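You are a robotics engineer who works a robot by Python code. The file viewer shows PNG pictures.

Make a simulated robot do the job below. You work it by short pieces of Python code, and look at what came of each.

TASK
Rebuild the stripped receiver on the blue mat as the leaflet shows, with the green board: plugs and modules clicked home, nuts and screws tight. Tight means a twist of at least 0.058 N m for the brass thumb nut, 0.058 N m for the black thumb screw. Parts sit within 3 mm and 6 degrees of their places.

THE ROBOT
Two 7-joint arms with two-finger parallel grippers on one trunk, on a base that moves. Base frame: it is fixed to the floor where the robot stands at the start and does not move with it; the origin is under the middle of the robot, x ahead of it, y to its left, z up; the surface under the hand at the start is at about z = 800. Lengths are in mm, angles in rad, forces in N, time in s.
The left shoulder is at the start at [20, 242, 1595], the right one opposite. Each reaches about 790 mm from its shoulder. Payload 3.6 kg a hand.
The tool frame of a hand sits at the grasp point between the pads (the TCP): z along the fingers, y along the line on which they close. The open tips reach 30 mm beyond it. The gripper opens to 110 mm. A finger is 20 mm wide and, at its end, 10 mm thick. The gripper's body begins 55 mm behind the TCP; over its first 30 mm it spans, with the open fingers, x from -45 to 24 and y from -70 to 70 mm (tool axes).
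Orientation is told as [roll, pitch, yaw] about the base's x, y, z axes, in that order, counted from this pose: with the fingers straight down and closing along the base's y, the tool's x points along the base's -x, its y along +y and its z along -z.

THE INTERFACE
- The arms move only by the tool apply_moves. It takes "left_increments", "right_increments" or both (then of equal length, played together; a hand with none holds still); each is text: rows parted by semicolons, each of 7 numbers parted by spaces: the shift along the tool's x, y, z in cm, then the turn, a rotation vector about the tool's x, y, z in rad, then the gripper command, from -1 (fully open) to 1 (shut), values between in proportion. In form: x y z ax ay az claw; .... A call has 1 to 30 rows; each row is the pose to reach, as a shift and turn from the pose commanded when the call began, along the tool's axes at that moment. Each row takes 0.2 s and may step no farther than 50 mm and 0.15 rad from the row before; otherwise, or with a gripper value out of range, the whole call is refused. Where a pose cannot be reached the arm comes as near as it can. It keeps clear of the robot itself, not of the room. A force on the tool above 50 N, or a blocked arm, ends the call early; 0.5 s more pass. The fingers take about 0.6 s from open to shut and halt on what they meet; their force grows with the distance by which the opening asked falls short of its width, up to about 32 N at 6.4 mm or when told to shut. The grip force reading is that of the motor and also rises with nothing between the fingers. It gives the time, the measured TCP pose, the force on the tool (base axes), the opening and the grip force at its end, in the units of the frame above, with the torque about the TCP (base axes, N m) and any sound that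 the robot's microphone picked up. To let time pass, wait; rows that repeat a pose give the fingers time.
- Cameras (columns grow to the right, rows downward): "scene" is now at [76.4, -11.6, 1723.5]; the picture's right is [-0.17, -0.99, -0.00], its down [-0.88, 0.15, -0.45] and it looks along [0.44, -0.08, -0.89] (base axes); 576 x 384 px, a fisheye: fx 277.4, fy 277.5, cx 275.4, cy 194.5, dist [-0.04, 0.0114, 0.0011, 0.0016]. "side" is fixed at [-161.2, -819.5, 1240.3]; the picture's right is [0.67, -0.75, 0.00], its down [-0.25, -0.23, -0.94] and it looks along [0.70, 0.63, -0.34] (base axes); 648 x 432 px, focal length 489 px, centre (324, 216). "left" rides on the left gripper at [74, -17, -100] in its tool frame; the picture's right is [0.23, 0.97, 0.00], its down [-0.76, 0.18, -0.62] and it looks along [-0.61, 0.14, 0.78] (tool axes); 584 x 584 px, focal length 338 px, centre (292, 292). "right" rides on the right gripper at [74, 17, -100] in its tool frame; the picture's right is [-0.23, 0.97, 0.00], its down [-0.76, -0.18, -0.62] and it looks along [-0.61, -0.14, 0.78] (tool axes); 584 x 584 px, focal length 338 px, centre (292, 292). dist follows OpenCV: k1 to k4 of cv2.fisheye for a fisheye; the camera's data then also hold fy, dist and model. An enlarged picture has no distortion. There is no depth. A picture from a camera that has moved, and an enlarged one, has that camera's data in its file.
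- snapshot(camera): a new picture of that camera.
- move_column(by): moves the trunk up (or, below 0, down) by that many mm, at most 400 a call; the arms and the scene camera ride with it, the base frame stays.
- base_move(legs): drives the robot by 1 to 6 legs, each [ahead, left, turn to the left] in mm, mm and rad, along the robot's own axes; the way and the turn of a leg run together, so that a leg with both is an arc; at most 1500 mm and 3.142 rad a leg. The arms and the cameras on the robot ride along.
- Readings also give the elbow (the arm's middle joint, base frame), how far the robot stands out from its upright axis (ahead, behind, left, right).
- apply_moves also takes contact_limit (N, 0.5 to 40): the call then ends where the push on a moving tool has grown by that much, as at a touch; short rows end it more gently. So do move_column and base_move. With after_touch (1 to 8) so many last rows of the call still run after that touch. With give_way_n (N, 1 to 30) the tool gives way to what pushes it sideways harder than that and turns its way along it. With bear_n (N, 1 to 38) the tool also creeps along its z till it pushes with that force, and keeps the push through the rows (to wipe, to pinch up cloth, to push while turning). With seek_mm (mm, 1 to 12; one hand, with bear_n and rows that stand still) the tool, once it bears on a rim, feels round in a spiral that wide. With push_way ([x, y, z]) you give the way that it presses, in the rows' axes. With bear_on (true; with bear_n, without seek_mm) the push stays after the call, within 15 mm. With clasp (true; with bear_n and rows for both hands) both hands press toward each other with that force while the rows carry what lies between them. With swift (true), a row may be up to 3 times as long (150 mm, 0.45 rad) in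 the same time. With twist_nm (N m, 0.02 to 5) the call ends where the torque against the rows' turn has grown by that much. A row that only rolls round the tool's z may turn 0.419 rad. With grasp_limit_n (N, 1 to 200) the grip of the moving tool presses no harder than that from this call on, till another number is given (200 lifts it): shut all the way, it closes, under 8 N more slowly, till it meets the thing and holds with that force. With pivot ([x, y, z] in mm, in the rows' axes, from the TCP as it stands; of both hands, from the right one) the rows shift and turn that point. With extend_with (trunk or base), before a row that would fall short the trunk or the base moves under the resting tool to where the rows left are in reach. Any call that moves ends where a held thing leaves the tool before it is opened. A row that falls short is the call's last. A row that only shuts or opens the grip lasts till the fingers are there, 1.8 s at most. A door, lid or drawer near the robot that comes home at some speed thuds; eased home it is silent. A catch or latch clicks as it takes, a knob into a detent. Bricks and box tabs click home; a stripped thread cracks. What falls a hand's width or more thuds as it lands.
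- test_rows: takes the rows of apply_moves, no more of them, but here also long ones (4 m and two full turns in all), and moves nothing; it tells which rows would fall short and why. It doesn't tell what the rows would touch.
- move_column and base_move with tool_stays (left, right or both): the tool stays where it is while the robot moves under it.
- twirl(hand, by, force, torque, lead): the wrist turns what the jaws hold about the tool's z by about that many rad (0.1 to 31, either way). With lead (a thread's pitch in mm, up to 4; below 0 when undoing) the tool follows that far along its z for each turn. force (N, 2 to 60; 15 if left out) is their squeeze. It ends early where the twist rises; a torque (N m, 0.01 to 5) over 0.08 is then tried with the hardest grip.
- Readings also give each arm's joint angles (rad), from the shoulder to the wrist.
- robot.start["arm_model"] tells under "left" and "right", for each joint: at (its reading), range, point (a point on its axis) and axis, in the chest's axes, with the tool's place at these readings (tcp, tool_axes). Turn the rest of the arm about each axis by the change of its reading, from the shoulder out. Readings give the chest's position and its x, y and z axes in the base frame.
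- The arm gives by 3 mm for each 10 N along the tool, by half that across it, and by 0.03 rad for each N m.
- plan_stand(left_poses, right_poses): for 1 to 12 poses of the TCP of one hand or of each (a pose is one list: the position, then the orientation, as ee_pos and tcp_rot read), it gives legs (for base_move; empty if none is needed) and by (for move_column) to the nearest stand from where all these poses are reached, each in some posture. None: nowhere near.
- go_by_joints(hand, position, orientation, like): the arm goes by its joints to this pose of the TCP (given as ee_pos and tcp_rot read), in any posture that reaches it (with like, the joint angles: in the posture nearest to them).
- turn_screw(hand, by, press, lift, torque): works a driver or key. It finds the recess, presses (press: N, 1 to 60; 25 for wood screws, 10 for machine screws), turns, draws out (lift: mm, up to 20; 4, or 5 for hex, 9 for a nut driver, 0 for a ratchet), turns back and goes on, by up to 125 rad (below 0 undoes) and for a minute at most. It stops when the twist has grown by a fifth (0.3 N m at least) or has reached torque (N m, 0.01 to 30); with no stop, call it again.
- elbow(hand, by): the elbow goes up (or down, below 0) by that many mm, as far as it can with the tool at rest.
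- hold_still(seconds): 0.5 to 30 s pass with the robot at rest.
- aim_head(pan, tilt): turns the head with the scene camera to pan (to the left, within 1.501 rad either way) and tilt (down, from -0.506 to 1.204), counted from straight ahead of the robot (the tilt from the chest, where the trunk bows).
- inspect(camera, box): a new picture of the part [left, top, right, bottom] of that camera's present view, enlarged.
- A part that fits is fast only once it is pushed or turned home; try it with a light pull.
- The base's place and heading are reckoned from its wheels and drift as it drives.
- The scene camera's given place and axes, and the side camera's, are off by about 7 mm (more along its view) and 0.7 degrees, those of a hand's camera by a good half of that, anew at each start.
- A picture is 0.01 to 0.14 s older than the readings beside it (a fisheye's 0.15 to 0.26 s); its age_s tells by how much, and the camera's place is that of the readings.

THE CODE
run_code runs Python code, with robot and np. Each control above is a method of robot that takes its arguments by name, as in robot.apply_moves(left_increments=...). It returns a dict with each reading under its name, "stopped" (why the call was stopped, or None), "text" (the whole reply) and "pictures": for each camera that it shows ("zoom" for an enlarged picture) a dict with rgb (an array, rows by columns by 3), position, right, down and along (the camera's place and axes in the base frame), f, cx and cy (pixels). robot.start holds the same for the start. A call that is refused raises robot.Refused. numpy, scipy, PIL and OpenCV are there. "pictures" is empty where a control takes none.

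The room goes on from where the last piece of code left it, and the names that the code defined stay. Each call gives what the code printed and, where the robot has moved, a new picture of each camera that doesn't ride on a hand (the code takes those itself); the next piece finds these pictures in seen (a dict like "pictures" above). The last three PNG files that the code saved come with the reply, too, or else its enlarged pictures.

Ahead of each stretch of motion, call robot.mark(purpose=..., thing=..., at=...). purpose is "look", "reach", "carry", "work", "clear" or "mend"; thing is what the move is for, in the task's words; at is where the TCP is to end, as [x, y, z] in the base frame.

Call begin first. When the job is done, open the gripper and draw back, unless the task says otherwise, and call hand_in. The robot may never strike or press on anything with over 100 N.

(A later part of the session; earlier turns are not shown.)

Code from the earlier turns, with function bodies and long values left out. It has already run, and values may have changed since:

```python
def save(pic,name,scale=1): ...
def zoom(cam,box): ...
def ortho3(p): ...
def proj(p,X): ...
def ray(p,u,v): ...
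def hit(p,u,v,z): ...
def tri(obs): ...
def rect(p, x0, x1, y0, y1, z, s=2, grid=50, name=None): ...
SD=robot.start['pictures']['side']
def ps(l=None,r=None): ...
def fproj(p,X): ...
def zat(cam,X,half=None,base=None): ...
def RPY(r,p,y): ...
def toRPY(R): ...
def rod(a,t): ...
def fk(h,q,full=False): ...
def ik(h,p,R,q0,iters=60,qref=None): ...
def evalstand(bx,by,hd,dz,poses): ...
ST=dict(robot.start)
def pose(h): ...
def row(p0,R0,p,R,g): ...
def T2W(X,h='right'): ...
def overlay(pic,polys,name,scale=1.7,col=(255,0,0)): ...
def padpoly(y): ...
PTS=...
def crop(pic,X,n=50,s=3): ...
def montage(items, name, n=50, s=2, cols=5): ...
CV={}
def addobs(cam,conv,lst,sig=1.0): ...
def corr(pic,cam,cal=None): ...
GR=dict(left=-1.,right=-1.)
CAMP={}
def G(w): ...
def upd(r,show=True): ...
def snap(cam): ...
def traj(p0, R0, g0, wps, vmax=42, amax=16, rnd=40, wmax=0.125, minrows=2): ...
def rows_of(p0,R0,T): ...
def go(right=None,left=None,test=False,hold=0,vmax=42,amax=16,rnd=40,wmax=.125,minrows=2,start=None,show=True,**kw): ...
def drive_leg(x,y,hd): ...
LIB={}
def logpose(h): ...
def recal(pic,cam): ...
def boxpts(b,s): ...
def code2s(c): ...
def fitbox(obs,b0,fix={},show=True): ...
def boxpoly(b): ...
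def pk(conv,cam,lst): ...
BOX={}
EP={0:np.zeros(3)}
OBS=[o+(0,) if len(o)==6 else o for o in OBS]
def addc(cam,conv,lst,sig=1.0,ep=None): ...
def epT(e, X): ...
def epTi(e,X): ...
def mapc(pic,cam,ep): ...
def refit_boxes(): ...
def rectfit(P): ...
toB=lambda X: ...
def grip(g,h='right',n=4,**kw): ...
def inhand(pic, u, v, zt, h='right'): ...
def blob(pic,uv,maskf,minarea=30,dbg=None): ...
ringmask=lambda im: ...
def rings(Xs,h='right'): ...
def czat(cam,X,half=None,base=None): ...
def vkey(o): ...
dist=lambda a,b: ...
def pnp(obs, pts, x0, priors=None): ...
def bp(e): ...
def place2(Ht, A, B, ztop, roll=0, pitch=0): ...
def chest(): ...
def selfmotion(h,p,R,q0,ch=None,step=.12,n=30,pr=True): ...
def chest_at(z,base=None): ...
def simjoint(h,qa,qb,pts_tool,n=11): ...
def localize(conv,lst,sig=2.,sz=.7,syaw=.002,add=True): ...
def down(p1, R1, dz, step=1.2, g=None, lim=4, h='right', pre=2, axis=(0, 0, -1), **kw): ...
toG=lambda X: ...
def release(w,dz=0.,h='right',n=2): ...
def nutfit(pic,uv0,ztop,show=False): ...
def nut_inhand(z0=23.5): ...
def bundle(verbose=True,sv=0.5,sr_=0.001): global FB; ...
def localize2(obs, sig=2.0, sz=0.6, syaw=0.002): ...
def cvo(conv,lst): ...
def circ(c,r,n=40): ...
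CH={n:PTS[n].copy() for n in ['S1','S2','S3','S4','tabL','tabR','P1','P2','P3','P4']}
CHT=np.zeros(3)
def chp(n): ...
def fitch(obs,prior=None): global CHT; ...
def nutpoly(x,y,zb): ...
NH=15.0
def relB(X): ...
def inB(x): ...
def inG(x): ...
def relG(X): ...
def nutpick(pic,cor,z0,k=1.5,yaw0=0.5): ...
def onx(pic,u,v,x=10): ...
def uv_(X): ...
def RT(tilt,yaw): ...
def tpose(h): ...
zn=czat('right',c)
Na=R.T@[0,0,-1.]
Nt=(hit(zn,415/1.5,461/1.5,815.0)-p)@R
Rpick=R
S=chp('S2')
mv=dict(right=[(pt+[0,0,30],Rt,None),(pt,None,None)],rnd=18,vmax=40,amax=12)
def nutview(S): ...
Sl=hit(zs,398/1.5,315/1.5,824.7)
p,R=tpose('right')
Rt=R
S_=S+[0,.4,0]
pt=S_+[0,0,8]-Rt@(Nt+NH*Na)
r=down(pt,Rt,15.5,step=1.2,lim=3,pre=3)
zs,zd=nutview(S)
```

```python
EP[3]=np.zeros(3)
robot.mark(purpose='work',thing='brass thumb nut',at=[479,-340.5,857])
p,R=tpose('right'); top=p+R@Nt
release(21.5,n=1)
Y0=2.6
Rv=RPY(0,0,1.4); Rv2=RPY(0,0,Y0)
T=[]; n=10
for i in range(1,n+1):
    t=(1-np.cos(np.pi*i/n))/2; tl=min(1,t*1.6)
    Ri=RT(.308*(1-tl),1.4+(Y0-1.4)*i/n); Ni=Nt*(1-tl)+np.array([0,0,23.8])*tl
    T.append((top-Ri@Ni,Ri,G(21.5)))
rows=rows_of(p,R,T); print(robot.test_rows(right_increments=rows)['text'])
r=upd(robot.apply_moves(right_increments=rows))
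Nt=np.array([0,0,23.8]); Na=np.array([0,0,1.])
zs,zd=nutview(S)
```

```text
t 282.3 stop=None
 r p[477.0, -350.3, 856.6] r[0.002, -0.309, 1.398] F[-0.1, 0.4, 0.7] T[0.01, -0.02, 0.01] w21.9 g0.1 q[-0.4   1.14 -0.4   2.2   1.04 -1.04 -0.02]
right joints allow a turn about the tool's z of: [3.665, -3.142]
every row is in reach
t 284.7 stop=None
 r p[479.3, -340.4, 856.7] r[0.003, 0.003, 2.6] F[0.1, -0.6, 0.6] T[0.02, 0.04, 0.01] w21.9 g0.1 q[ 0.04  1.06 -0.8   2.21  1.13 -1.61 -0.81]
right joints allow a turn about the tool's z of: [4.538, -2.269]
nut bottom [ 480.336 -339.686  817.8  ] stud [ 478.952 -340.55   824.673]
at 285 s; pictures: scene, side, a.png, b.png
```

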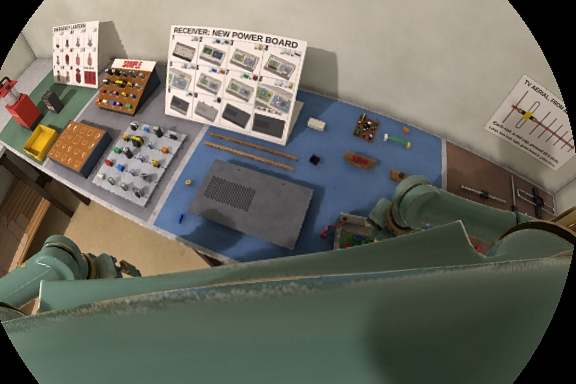

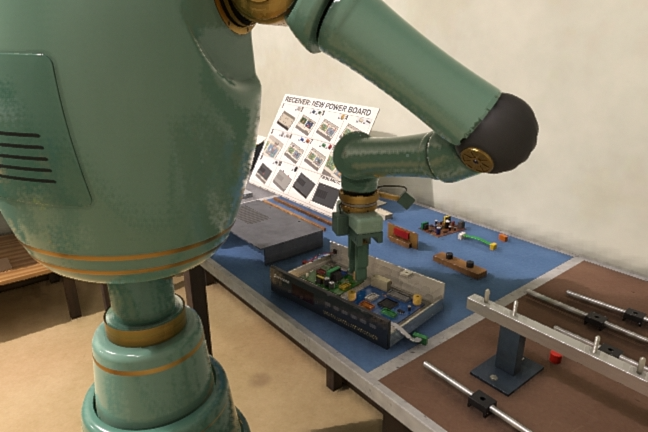

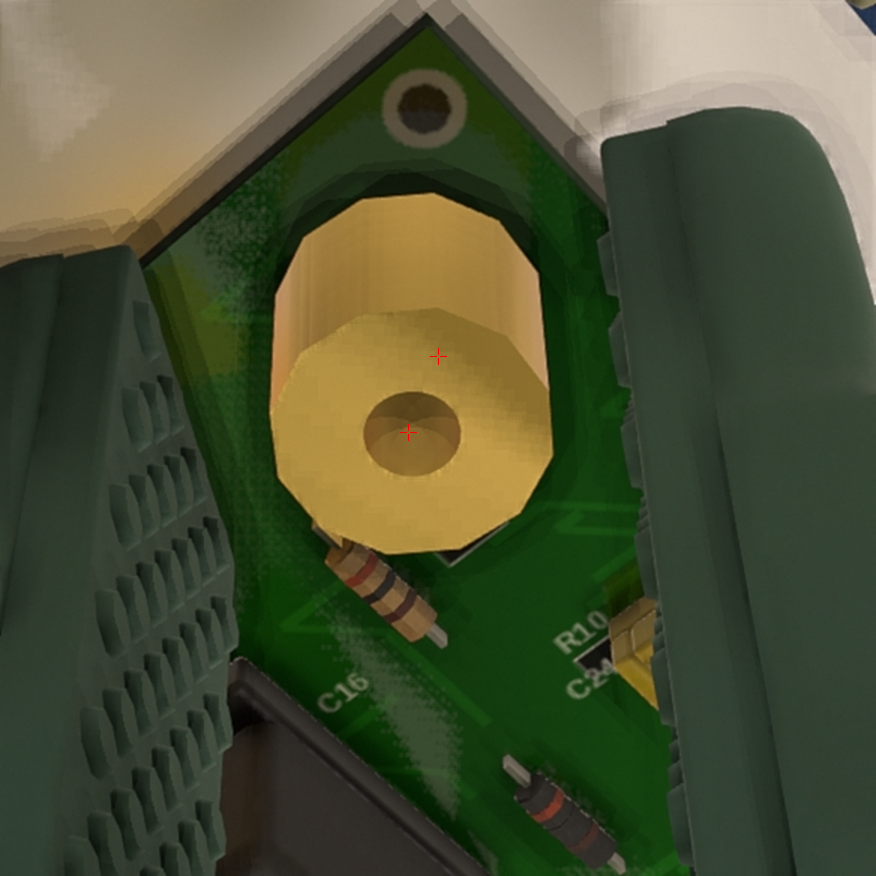

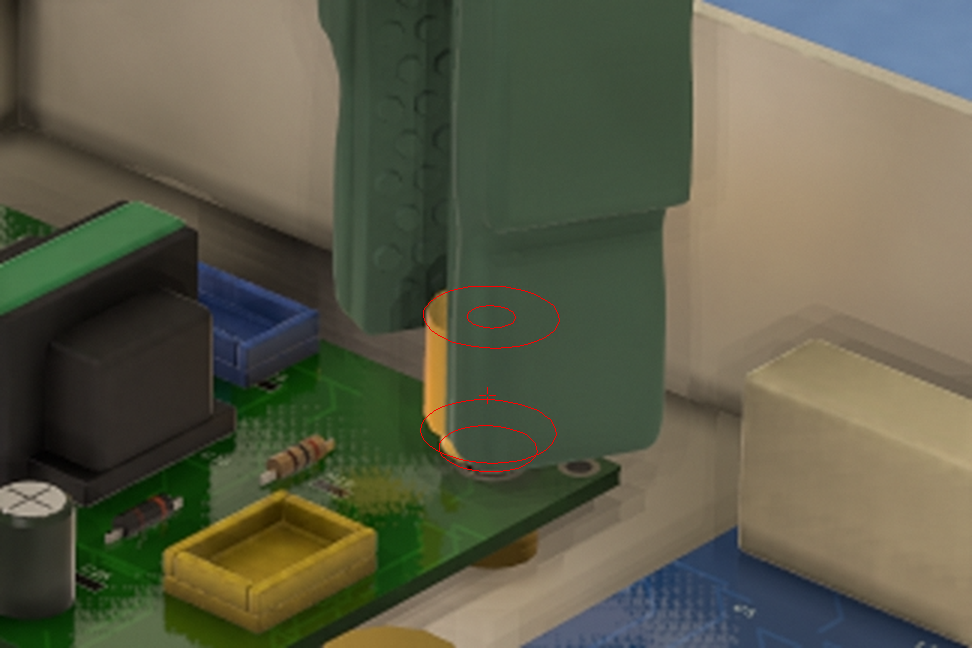

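```python
def ease(total,vmax=.41):
    n=2
    while True:
        k=np.arange(n); v=np.minimum(vmax,.2*np.minimum(k+1,n-k))
        if v.sum()>=abs(total): return np.cumsum(v)/v.sum()*total
        n+=1
def stroke(fw,back,wc=10.3,wo=21.5,pitch=.7,push=0.,h='right',guard=.08):
    dz=pitch*fw/(2*np.pi); rows=['0 0 0 0 0 0 %.4f'%G(wc)]
    rows.append('0 0 %.4f 0 0 0 %.4f'%((dz+push)/10,G(wc)))
    rows+=['0 0 %.4f 0 0 %.4f %.4f'%((dz+push)/10,a,G(wc)) for a in ease(fw)]
    r=robot.apply_moves(**{h+'_increments':'; '.join(rows)},twist_nm=guard); GR[h]=G(wc); upd(r,False)
    print('turn t %.1f'%r['time_s'],r['stopped'],r[h+'_ft_force'],r[h+'_torque'],r[h+'_gripper_width'],r[h+'_tcp_rot'],r[h+'_ee_pos'],[l for l in r['text'].split('\n') if 'sound' in l or 'reach' in l or 'heard' in l])
    if r['stopped'] or not back: return r
    rows=['0 0 0 0 0 0 %.4f'%G(wo)]+(['0 0 %.4f 0 0 0 %.4f'%(-push/10,G(wo))] if push else [])+['0 0 %.4f 0 0 %.4f %.4f'%(-push/10,-a,G(wo)) for a in ease(back)]
    r2=robot.apply_moves(**{h+'_increments':'; '.join(rows)}); GR[h]=G(wo); upd(r2,False)
    print('back t %.1f'%r2['time_s'],r2['stopped'],r2[h+'_tcp_rot'],np.round(r2[h+'_joint angles'],2),[l for l in r2['text'].split('\n') if 'sound' in l or 'reach' in l])
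    return r2
r=stroke(3.9,4.5,push=.3)
zs,zd=nutview(S)
```

```text
turn t 288.1 None [-1.8, 0.1, 1.2] [0.08, -0.03, 0.0] 12.4 [0.0, -0.003, -1.305] [478.9, -340.5, 856.7] []
back t 291.8 None [-0.002, -0.001, -3.08] [ 0.09  1.09 -0.87  2.21  1.12 -1.57 -1.4 ] []
nut bottom [ 478.53  -338.771  816.68 ] stud [ 478.952 -340.55   824.673]
at 292 s; pictures: scene, side, a.png, b.png
```

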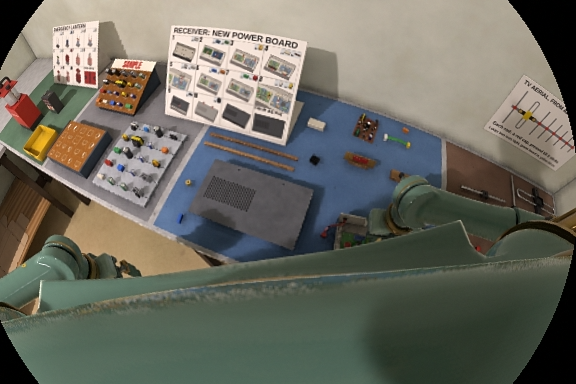

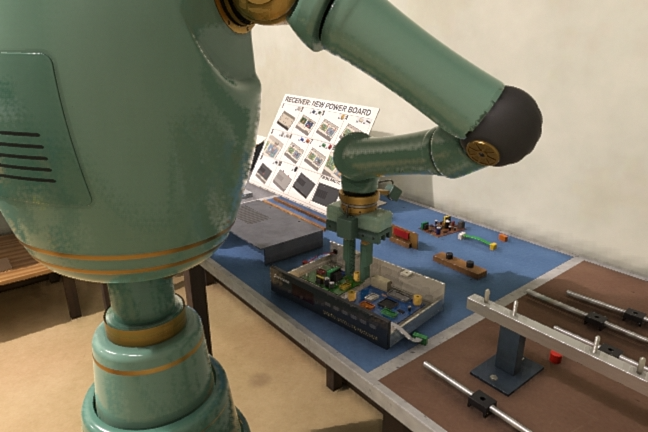

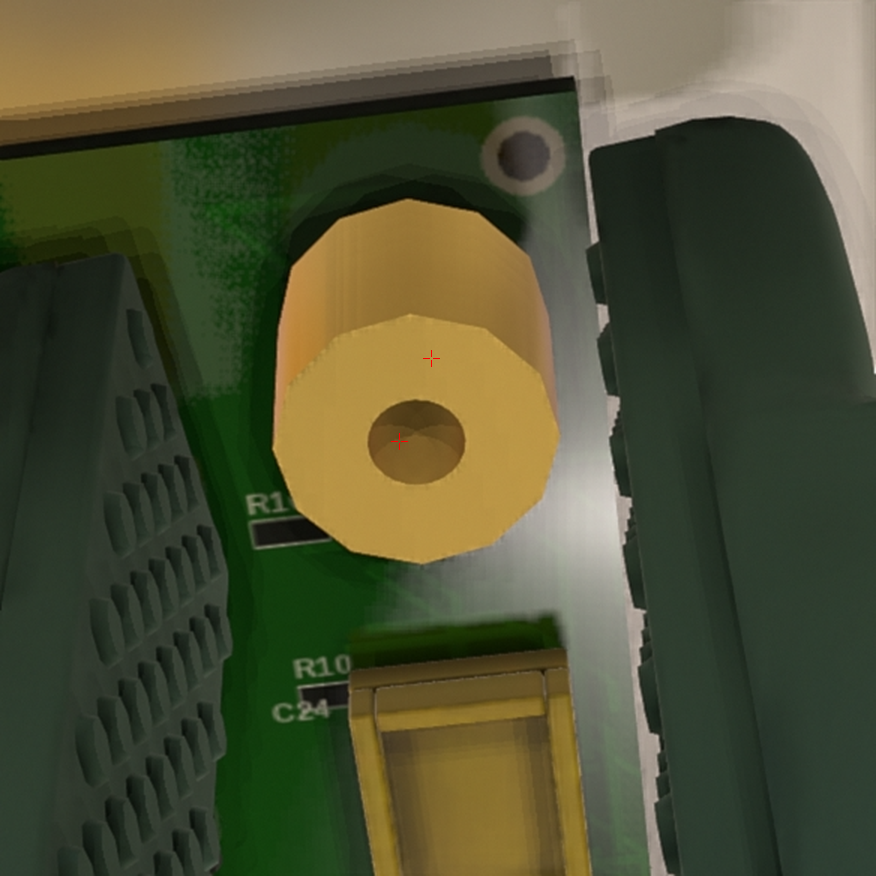

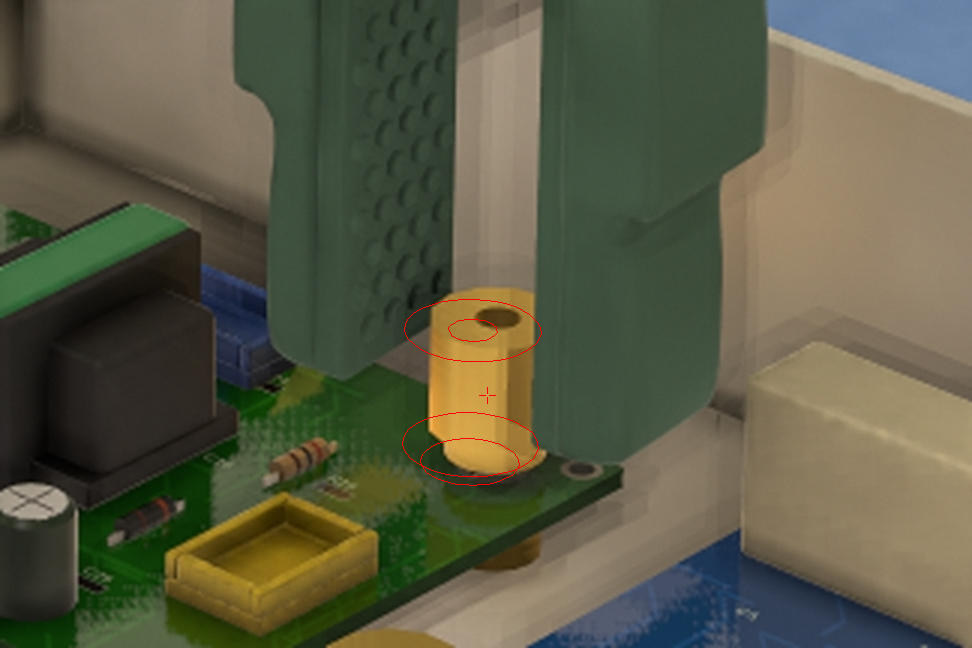

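```python
for i in range(4):
    r=stroke(4.5,4.5 if i<3 else 3.3)
    if r['stopped']: break
zs,zd=nutview(S)
```

```text
turn t 295.5 None [-0.6, 0.9, 0.7] [0.0, -0.01, -0.03] 12.7 [-0.003, -0.002, -1.305] [478.9, -339.6, 856.0] []
back t 299.1 None [0.007, 0.002, -3.081] [ 0.11  1.09 -0.88  2.21  1.12 -1.58 -1.39] []
turn t 302.8 None [2.3, 1.2, -0.2] [0.05, -0.08, 0.0] 13.1 [0.004, 0.001, -1.303] [478.4, -341.1, 855.2] []
back t 306.3 None [0.004, 0.002, -3.083] [ 0.11  1.09 -0.89  2.21  1.12 -1.57 -1.38] []
turn t 310.0 None [1.8, 1.3, 1.0] [-0.02, -0.01, -0.01] 12.6 [0.001, -0.006, -1.306] [479.2, -339.9, 854.5] []
back t 313.5 None [0.004, 0.005, -3.081] [ 0.1   1.09 -0.88  2.21  1.12 -1.57 -1.39] []
turn t 317.2 None [0.3, -0.9, 1.8] [-0.01, -0.07, -0.01] 12.6 [-0.005, -0.005, -1.306] [479.9, -340.9, 853.6] []
back t 320.1 None [0.0, 0.005, 2.001] [-0.01  1.04 -0.74  2.21  1.13 -1.63 -0.23] []
nut bottom [ 480.649 -339.56   814.549] stud [ 478.952 -340.55   824.673]
at 320 s; pictures: scene, side, a.png, b.png
```

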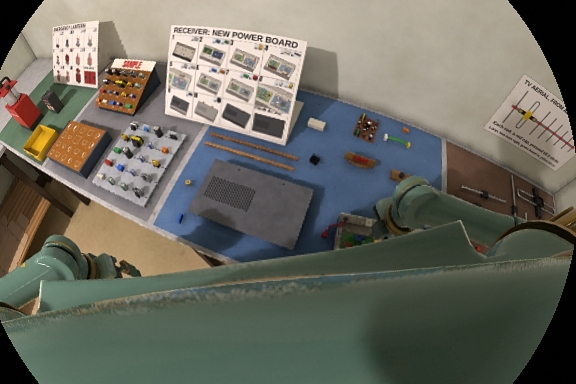

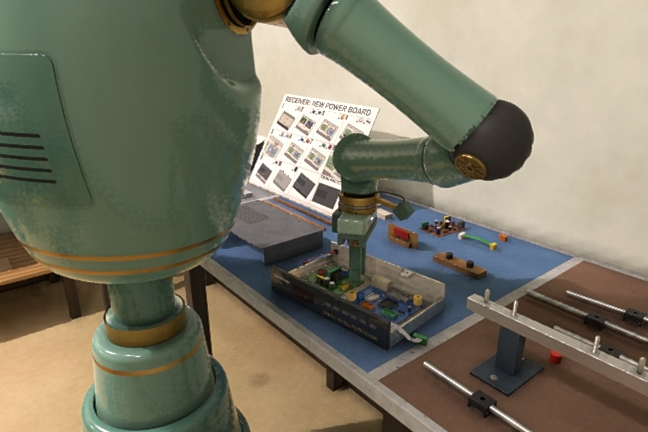

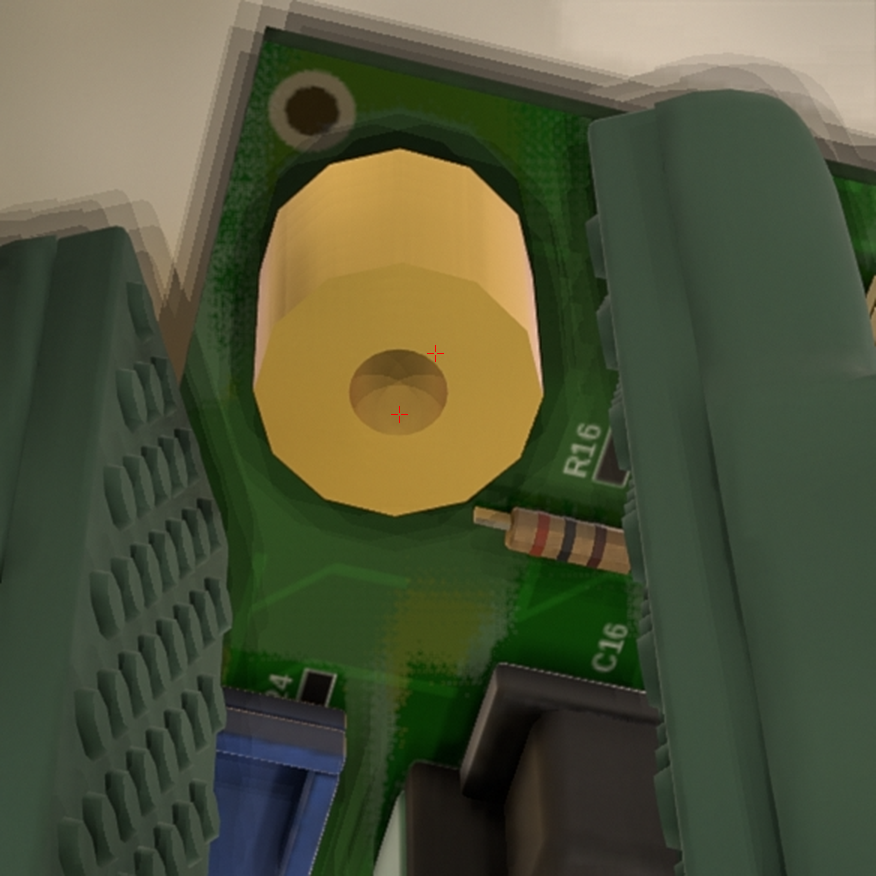

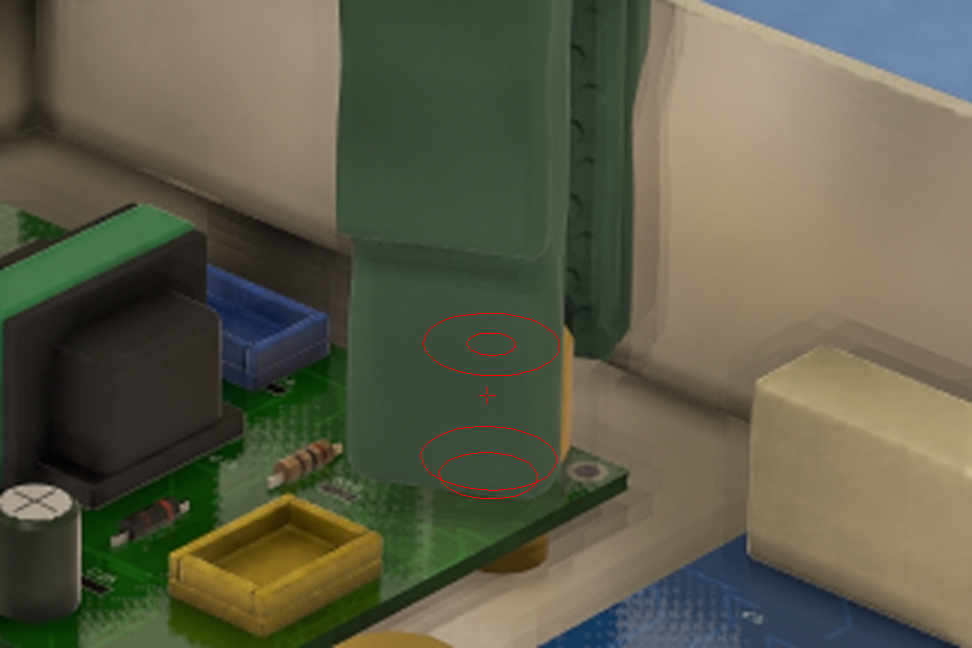

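```python
r=upd(robot.twirl(hand='right',by=8,force=15,torque=0.09,lead=0.55))
GR['right']=G(ST['right_gripper_width'])
def chmon(names=('S1','tabL','tabR','N3','N4')):
    CV['s1']=montage([(n,czat('side',chp(n),base=SD),chp(n)) for n in names],'b.png',n=60,s=3,cols=3)
for i in '1234': CH['N'+i]=np.r_[CH['S'+i][:2],831.1]
chmon(('S1','tabL','tabR','N3','N4','N2'))
```

```text
t 341.4 stop=the twist at the wrist rose to the torque asked for
 r p[479.9, -341.6, 853.1] r[0.003, 0.004, 1.392] F[0.4, -0.1, -0.4] T[-0.02, 0.0, 0.01] w21.5 g0.1 q[-0.07  1.   -0.66  2.2   1.13 -1.66  0.35]
fingers rolled: 3.735 | strokes: 4 | stopped: the twist at the wrist rose to the torque asked for
at 341 s; pictures: scene, side, b.png
```

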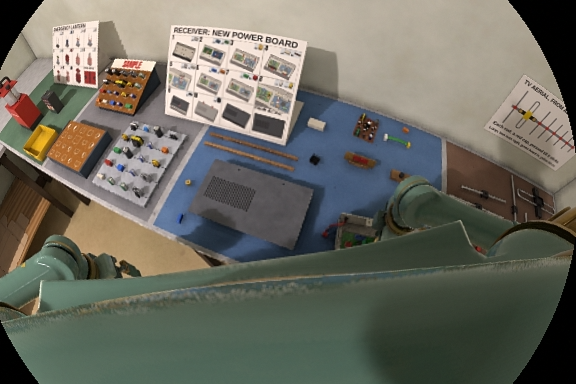

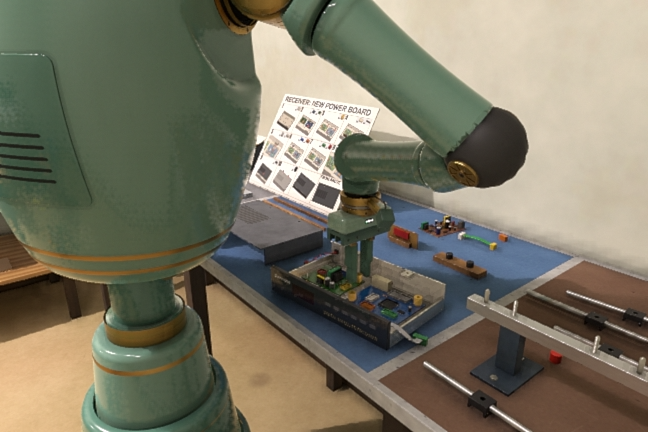

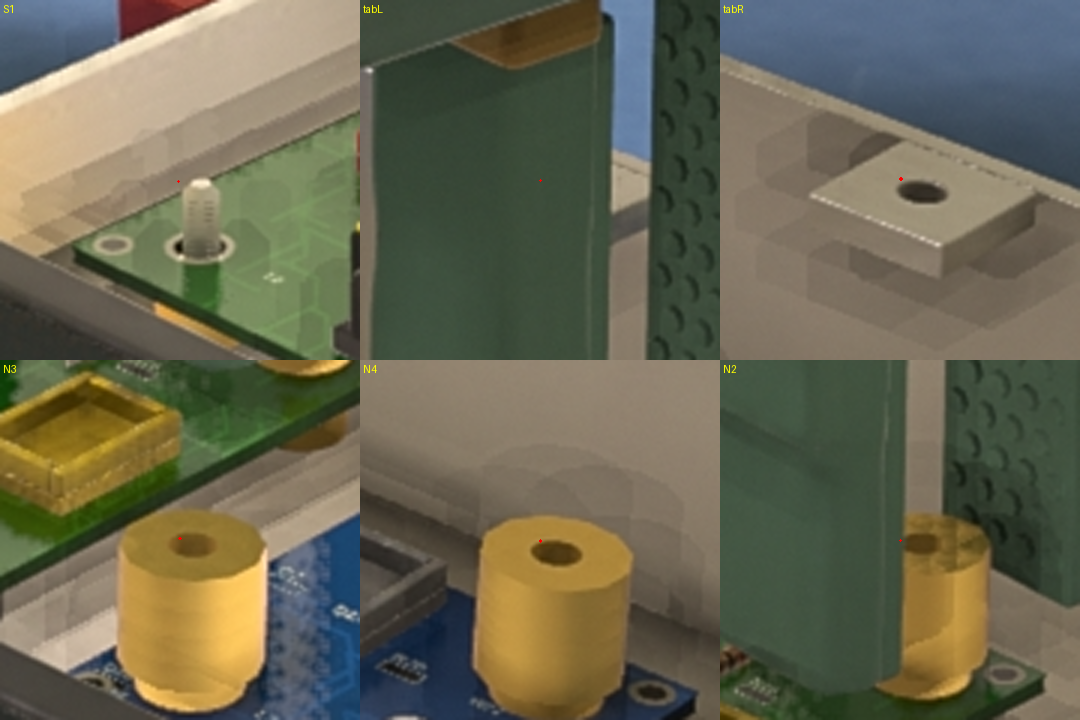

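```python
fitch([CV['s1'](u,v) for u,v in [(202,183),(922,191),(192,545),(556,552.5),(920,543)]])
nD=np.r_[hit(mapc([o for o in OBS if o[0]=='nutD' and o[1]=='left'][0][2],'left',0),*[o for o in OBS if o[0]=='nutD' and o[1]=='left'][0][3:5],815.2)]; print(nD,PTS['nutD'])
robot.mark(purpose='reach',thing='brass thumb nut',at=[float(nD[0]),float(nD[1]),839.5])
p,R=tpose('right')
r=go(right=[([p[0],p[1],906],None,None),([540,-270,912],RPY(0,0,.75),G(28))],rnd=24,vmax=40,amax=14)
r=upd(robot.base_move(legs=[[0,0,0.5]])); print(r['robot x, y, heading'],r['right_elbow'])
CUR=4; EP[4]=np.zeros(3)
mv=dict(right=[([nD[0],nD[1]-10,905],RPY(0,0,1.2),None),([nD[0],nD[1],862],None,None)],rnd=24,vmax=42,amax=13)
go(**mv,test=True)
```

```text
chassis [ -5.573 -15.199  -0.058] res [-0.5 -0.5 -0.3 -0.5  0.5 -0.3 -0.1  0.5  0.4  0.9]
[556.621 158.551 815.2  ] [554.18  156.574 818.945]
t 343.8 stop=None
 r p[539.3, -269.7, 911.7] r[0.002, 0.001, 0.752] F[-0.5, 0.9, 0.3] T[0.0, -0.01, 0.02] w27.5 g0.1 q[ 0.28  0.8  -0.69  2.15  1.48 -2.11  1.2 ]
right joints allow a turn about the tool's z of: [1.745, -4.189]
  r cam-pose [ 541.01 -268.63  910.98] [0.001 0.001 0.751] err [ 1.01  1.37 -1.02]
t 345.7 stop=None
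 r p[551.9, -74.8, 910.9] r[0.002, 0.002, 1.25] F[0.1, 0.2, 0.9] T[0.0, 0.0, 0.0] w27.5 g0.2 q[ 0.28  0.8  -0.69  2.15  1.48 -2.11  1.2 ]
[165.0, -146.6, 0.844] [580.3, -363.4, 1083.6]
10 rows: every row is in reach
at 346 s; pictures: scene, side
```

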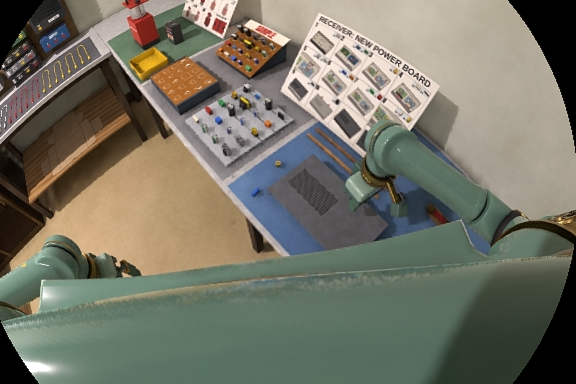

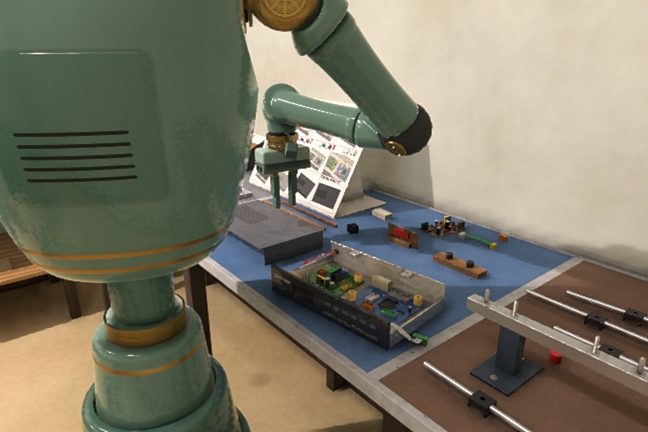

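```python
r=go(**mv); print(r['right_elbow'])
zn=czat('right',nD); overlay(zn,[[nD]],'a.png',1.5); save(CAMP['right'],'b.png',1.6); LIB['r14']=mapc(CAMP['right'],'right',CUR)
```

```text
t 348.0 stop=None
 r p[557.1, 156.7, 860.7] r[-0.001, 0.004, 1.2] F[0.9, 0.1, -0.3] T[0.01, 0.01, 0.04] w27.5 g0.1 q[ 0.75  0.14 -0.87  1.16  1.21 -1.92  0.96]
right joints allow a turn about the tool's z of: [2.269, -4.014]
  r cam-pose [558.23 156.56 861.04] [-0.001  0.004  1.201] err [ 1.61 -1.99 -0.96]
[529.4, -130.1, 1076.4]
at 348 s; pictures: scene, side, a.png, b.png
```

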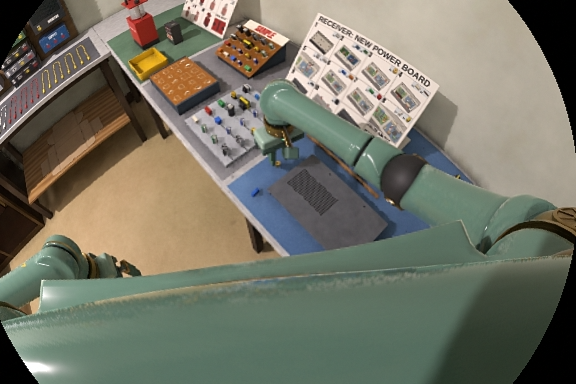

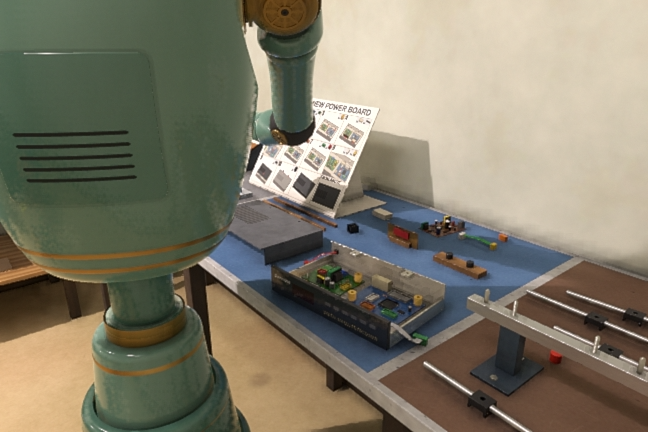

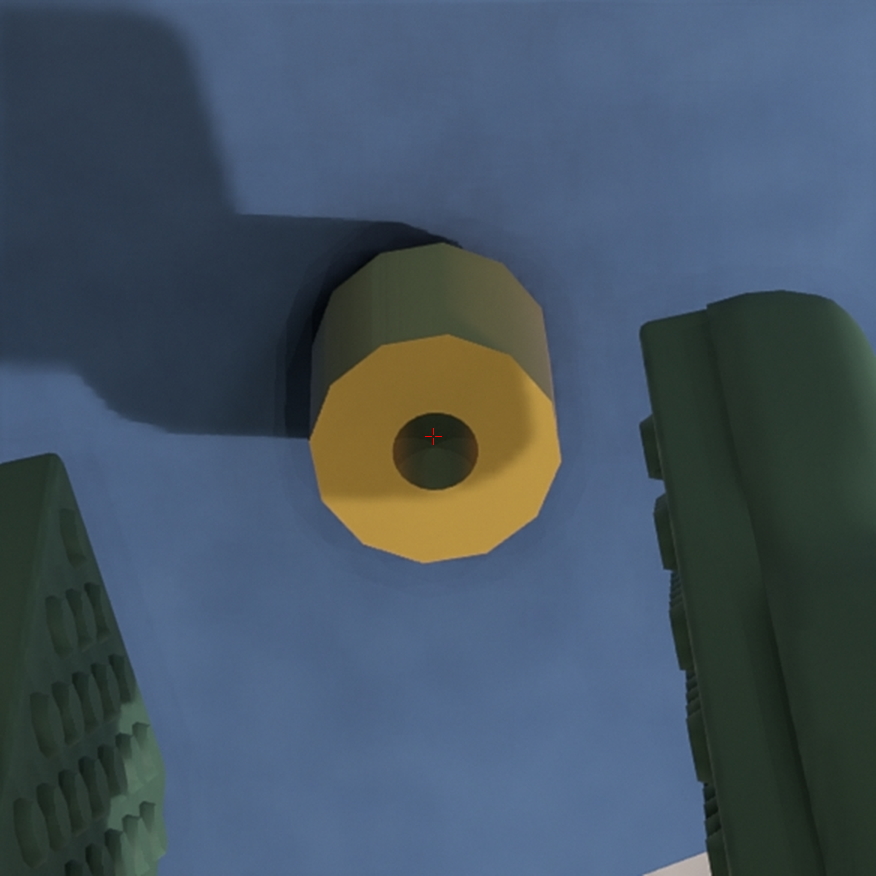

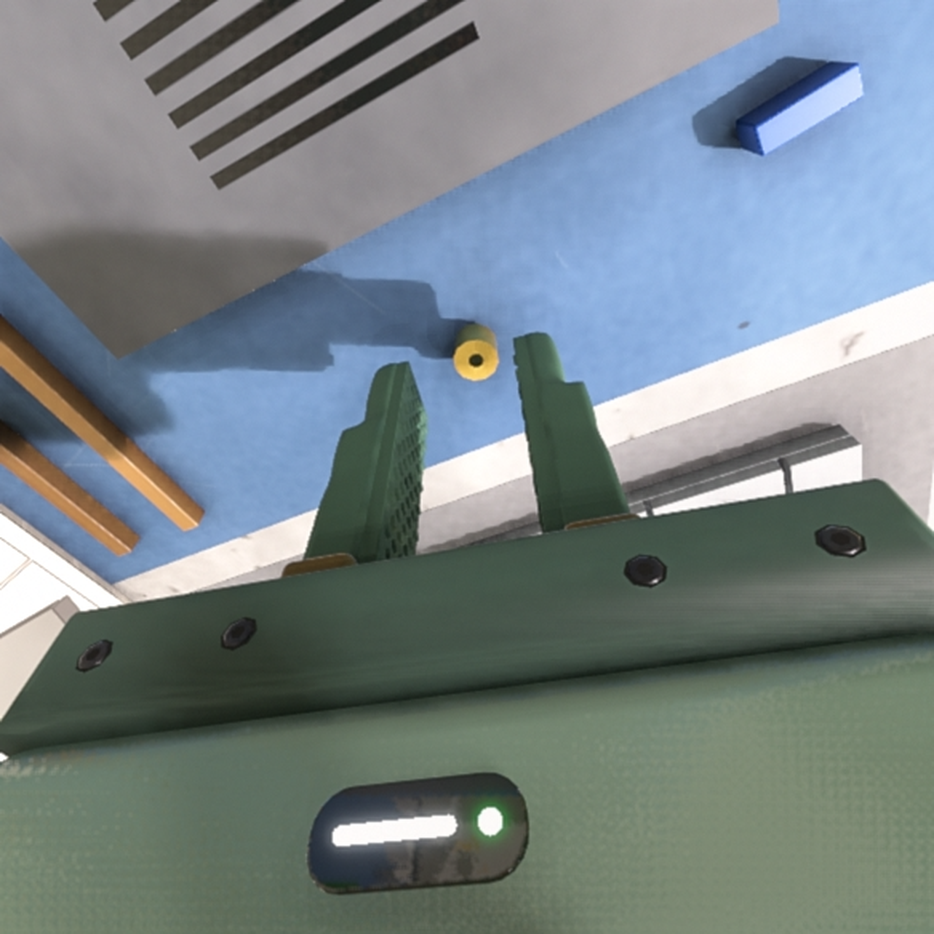

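```python
LIB['r14_fuse']=czat('right',np.r_[BOX['fuse'][:2],807])
c,a=nutpick(zn,[(447,334),(510,353),(552,400),(561,461),(538,516),(487,553),(424,563),(363,544),(321,498),(309,440),(331,384),(382,345)],815.1,yaw0=1.2)
r=go(right=[([c[0],c[1],839.2],RPY(0,0,a),None)],vmax=14,amax=7)
r=grip(1.,n=1)
p,R=tpose('right'); Nt=np.array([0,0,24.1]); zn=czat('right',p+R@Nt); overlay(zn,[[p+R@Nt]],'a.png',1.5)
```

```text
nut [557.05 159.41 815.1 ] dia 13.99 by size [557.24 159.73 814.37] flats 1.147
t 349.3 stop=None
 r p[555.4, 158.8, 839.4] r[0.003, -0.007, 1.144] F[0.2, 0.2, 0.0] T[-0.01, 0.02, -0.02] w27.5 g0.0 q[ 0.74  0.12 -0.88  1.09  1.14 -1.82  0.94]
right joints allow a turn about the tool's z of: [2.269, -4.014]
  r cam-pose [556.2  159.64 839.41] [ 0.002 -0.006  1.147] err [-0.85  0.23  0.21]
t 349.8 stop=None
 r p[555.4, 159.2, 838.9] r[-0.001, -0.005, 1.144] F[-0.6, 0.1, 0.0] T[-0.01, 0.03, -0.01] w12.4 g31.8 q[ 0.74  0.11 -0.88  1.08  1.14 -1.81  0.94]
right joints allow a turn about the tool's z of: [2.269, -4.014]
at 350 s; pictures: scene, side, a.png
```

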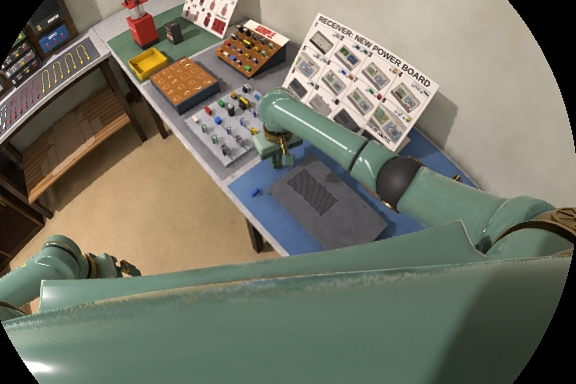

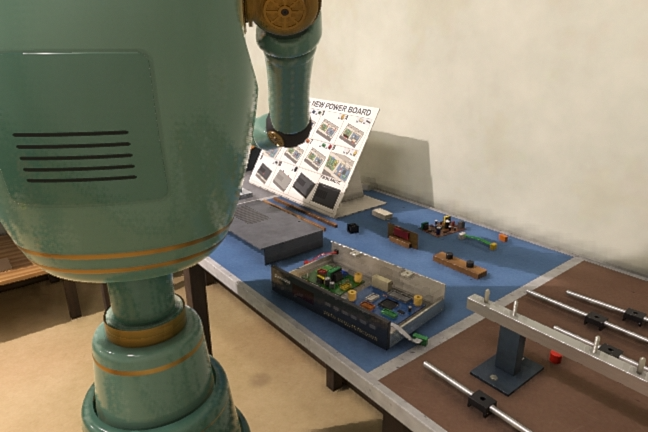

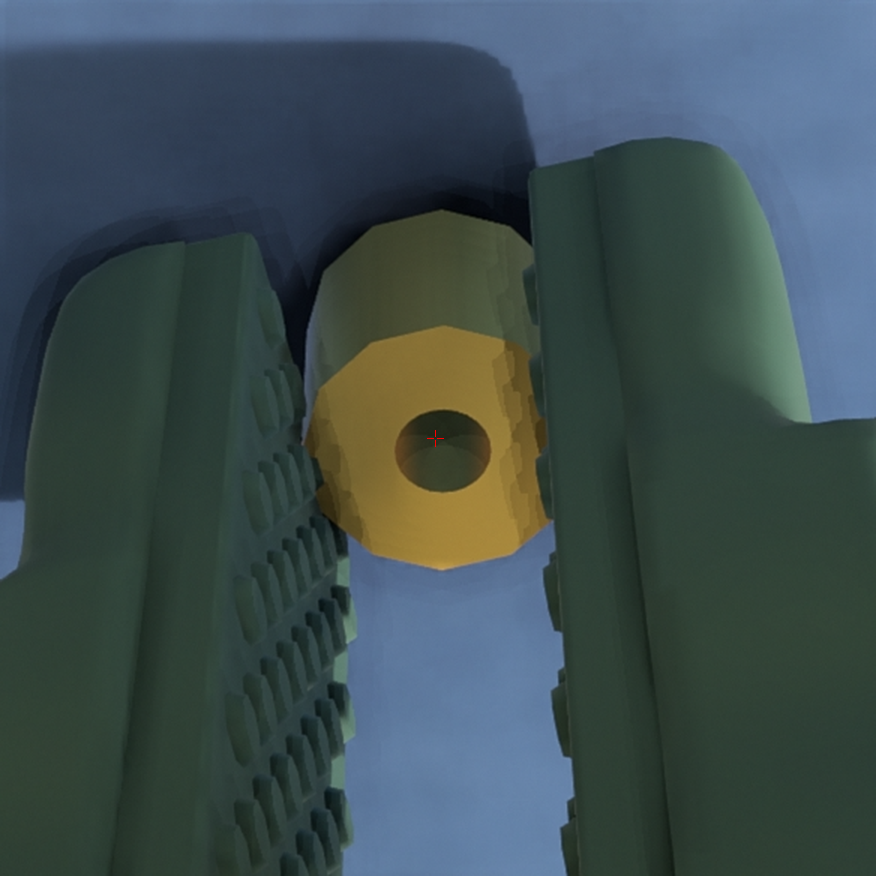

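```python
Nt=inhand(zn,442.5/1.5,450.5/1.5,24.1); print(Nt)
S=chp('S1'); robot.mark(purpose='carry',thing='brass thumb nut',at=[float(S[0]),float(S[1]),858])
r=go(right=[([p[0],p[1],905],None,None),([525,-10,912],RPY(0,0,2.0),None)],rnd=24,vmax=42,amax=13)
r=upd(robot.base_move(legs=[[0,0,-0.5]])); print(r['robot x, y, heading'],r['right_elbow'])
CUR=5; EP[5]=np.zeros(3)
Rt=RPY(0,0,2.2); pt=S+[0,0,13.5+NH]-Rt@Nt
mv=dict(right=[([pt[0],pt[1],910],Rt,None),(pt,None,None)],rnd=18,vmax=40,amax=12)
go(**mv,test=True)
```

```text
[-0.742  0.184 24.1  ]
t 352.7 stop=None
 r p[524.6, -10.4, 912.9] r[-0.001, 0.004, 1.997] F[0.6, -0.4, -0.3] T[0.0, 0.01, 0.0] w12.4 g31.6 q[ 0.46  0.61 -0.86  2.04  1.51 -2.23  0.62]
right joints allow a turn about the tool's z of: [2.618, -3.491]
  r cam-pose [523.85  -9.53 912.19] [-0.001  0.004  1.997] err [-1.15  0.47  0.19]
t 354.4 stop=None
 r p[545.7, -199.5, 912.9] r[0.0, 0.003, 1.494] F[0.9, -0.3, 0.2] T[0.04, 0.04, 0.01] w12.4 g31.9 q[ 0.46  0.61 -0.86  2.04  1.51 -2.23  0.62]
[166.1, -148.8, 0.347] [456.0, -473.0, 1063.7]
10 rows: every row is in reach
at 354 s; pictures: scene, side
```

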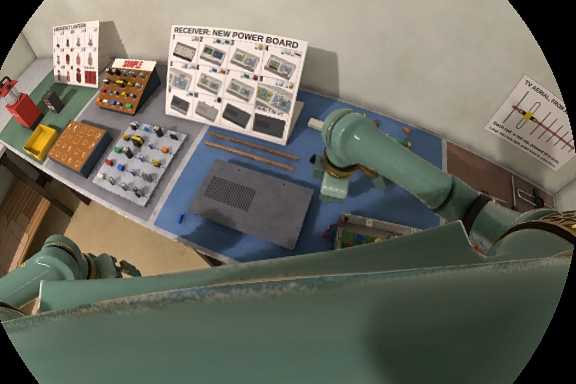

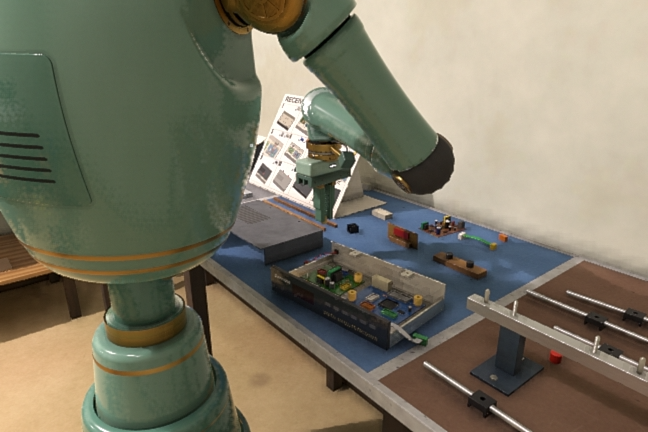

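```python
r=go(**mv); print(r['right_elbow'])
zs,zd=nutview(S); save(CAMP['right'],'c.png',1.6); LIB['r15']=mapc(CAMP['right'],'right',CUR)
```

```text
t 356.6 stop=None
 r p[431.4, -261.6, 879.9] r[0.007, -0.005, 2.201] F[1.1, 0.1, 0.0] T[0.01, -0.04, 0.01] w12.4 g32.4 q[ 0.16  0.83 -0.96  2.32  1.18 -1.99 -0.06]
right joints allow a turn about the tool's z of: [3.84, -3.142]
  r cam-pose [ 430.57 -260.26  877.78] [ 0.004 -0.003  2.204] err [-1.87  2.57  0.73]
[396.7, -548.5, 1081.6]
nut bottom [ 429.774 -259.752  838.688] stud [ 431.849 -262.34   824.453]
at 357 s; pictures: scene, side, a.png, b.png, c.png
```

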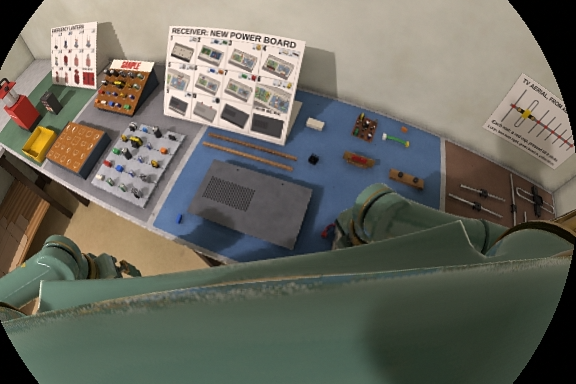

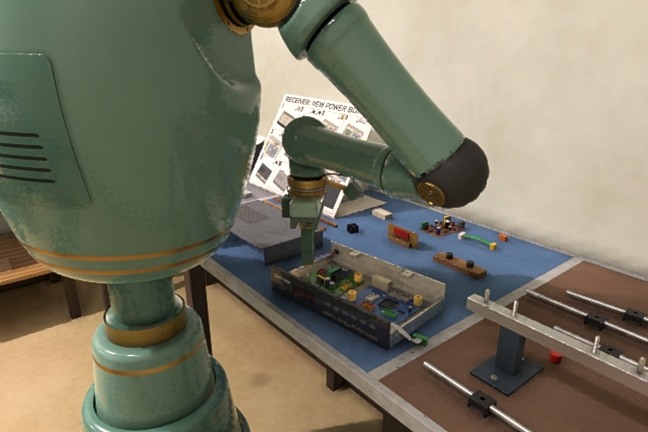

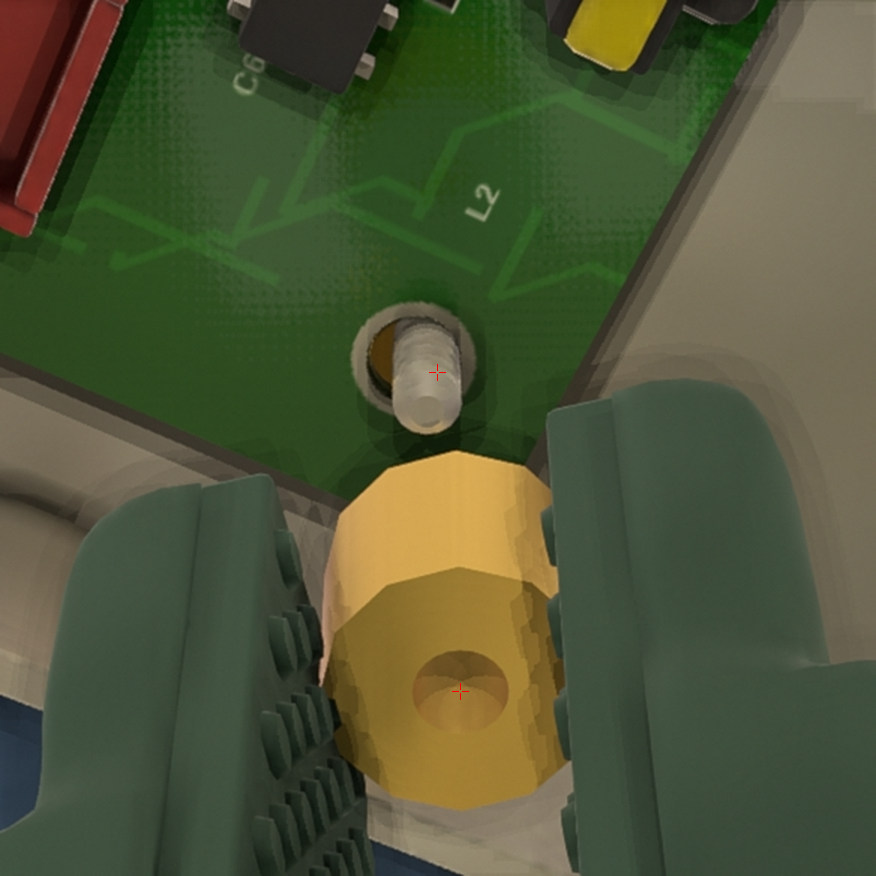

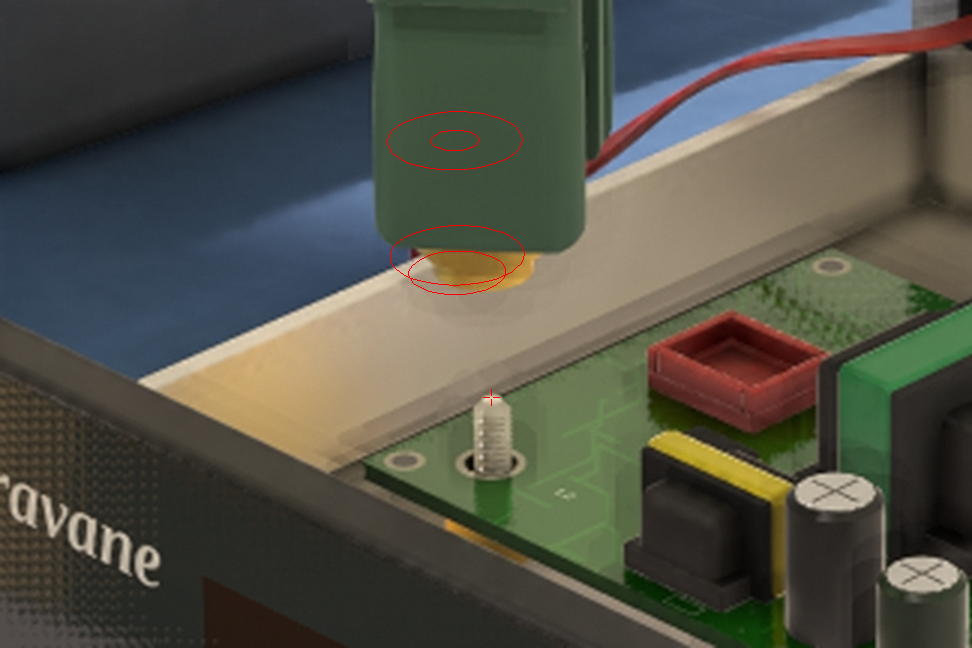

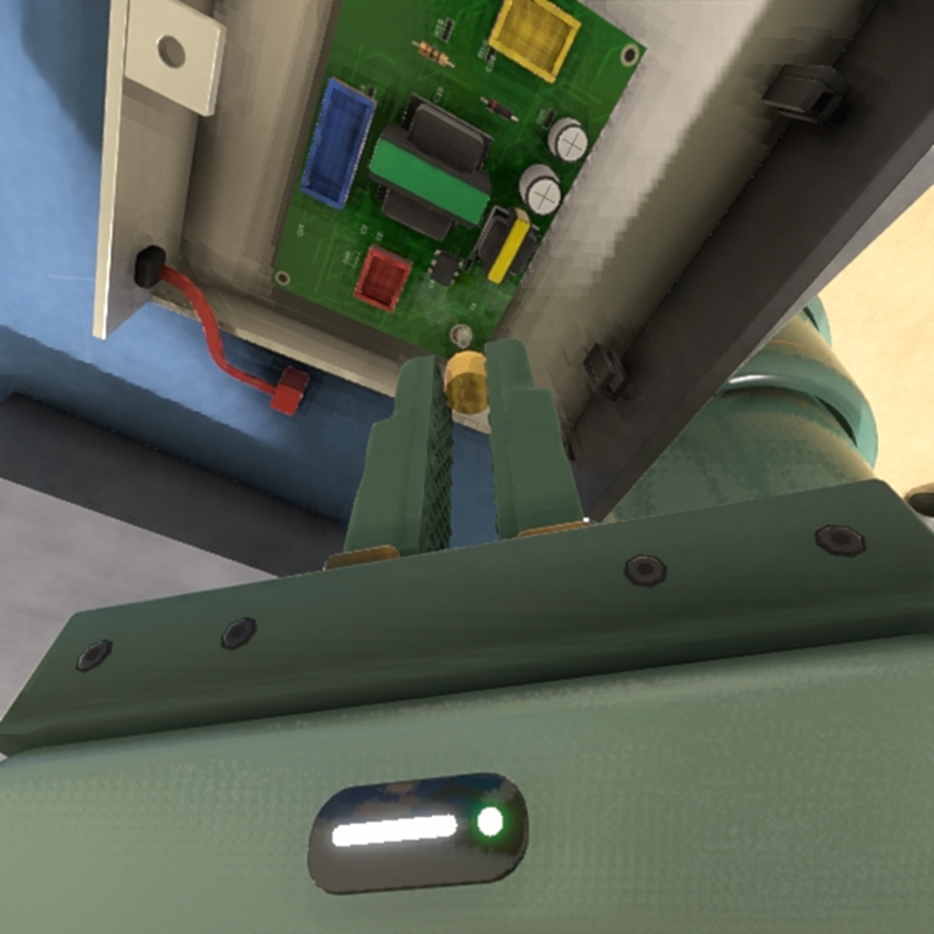

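```python
LIB['r15_gR']=mapc(zoom('right',[455,10,553,108]),'right',CUR); LIB['r15_gL']=mapc(zoom('right',[330,180,428,278]),'right',CUR); LIB['r15_rplug']=mapc(zoom('right',[130,195,228,293]),'right',CUR); LIB['r15_green']=mapc(zoom('right',[160,0,420,260]),'right',CUR)
Sl=hit(zs,427/1.5,411/1.5,824.5); print(Sl,Sl-S); SH15=Sl-S; CHT15=CHT.copy()
p,R=tpose('right'); Rt=RPY(0,0,2.2)
pt=Sl+[0,0,8]-Rt@(Nt+NH*Na)
r=down(pt,Rt,15.5,step=1.2,lim=3,pre=3)
zs,zd=nutview(S)
```

```text
[ 431.52 -259.97  824.5 ] [-0.328  2.37   0.047]
t 359.7 stop=stopped in row 13 (right hand): the force on the tool changed by as much as was asked; the commanded pose now lies on the row's line, as far along as the tool got
 r p[434.1, -263.4, 862.7] r[-0.004, 0.003, 2.203] F[0.0, 0.0, 1.2] T[0.0, 0.0, 0.02] w12.4 g32.0 q[ 0.14  0.82 -0.97  2.27  1.11 -1.92 -0.11]
right joints allow a turn about the tool's z of: [3.84, -3.142] | stopped in row 13 (right hand): the force on the tool changed by as much as was asked; the commanded pose now lies on the row's line, as far along as the tool got
  now [ 434.49 -263.45  863.66] [-0.005  0.002  2.203] moved [  3.92  -3.19 -14.13]
nut bottom [ 434.084 -262.903  824.556] stud [ 431.849 -262.34   824.453]
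at 360 s; pictures: scene, side, a.png, b.png
```

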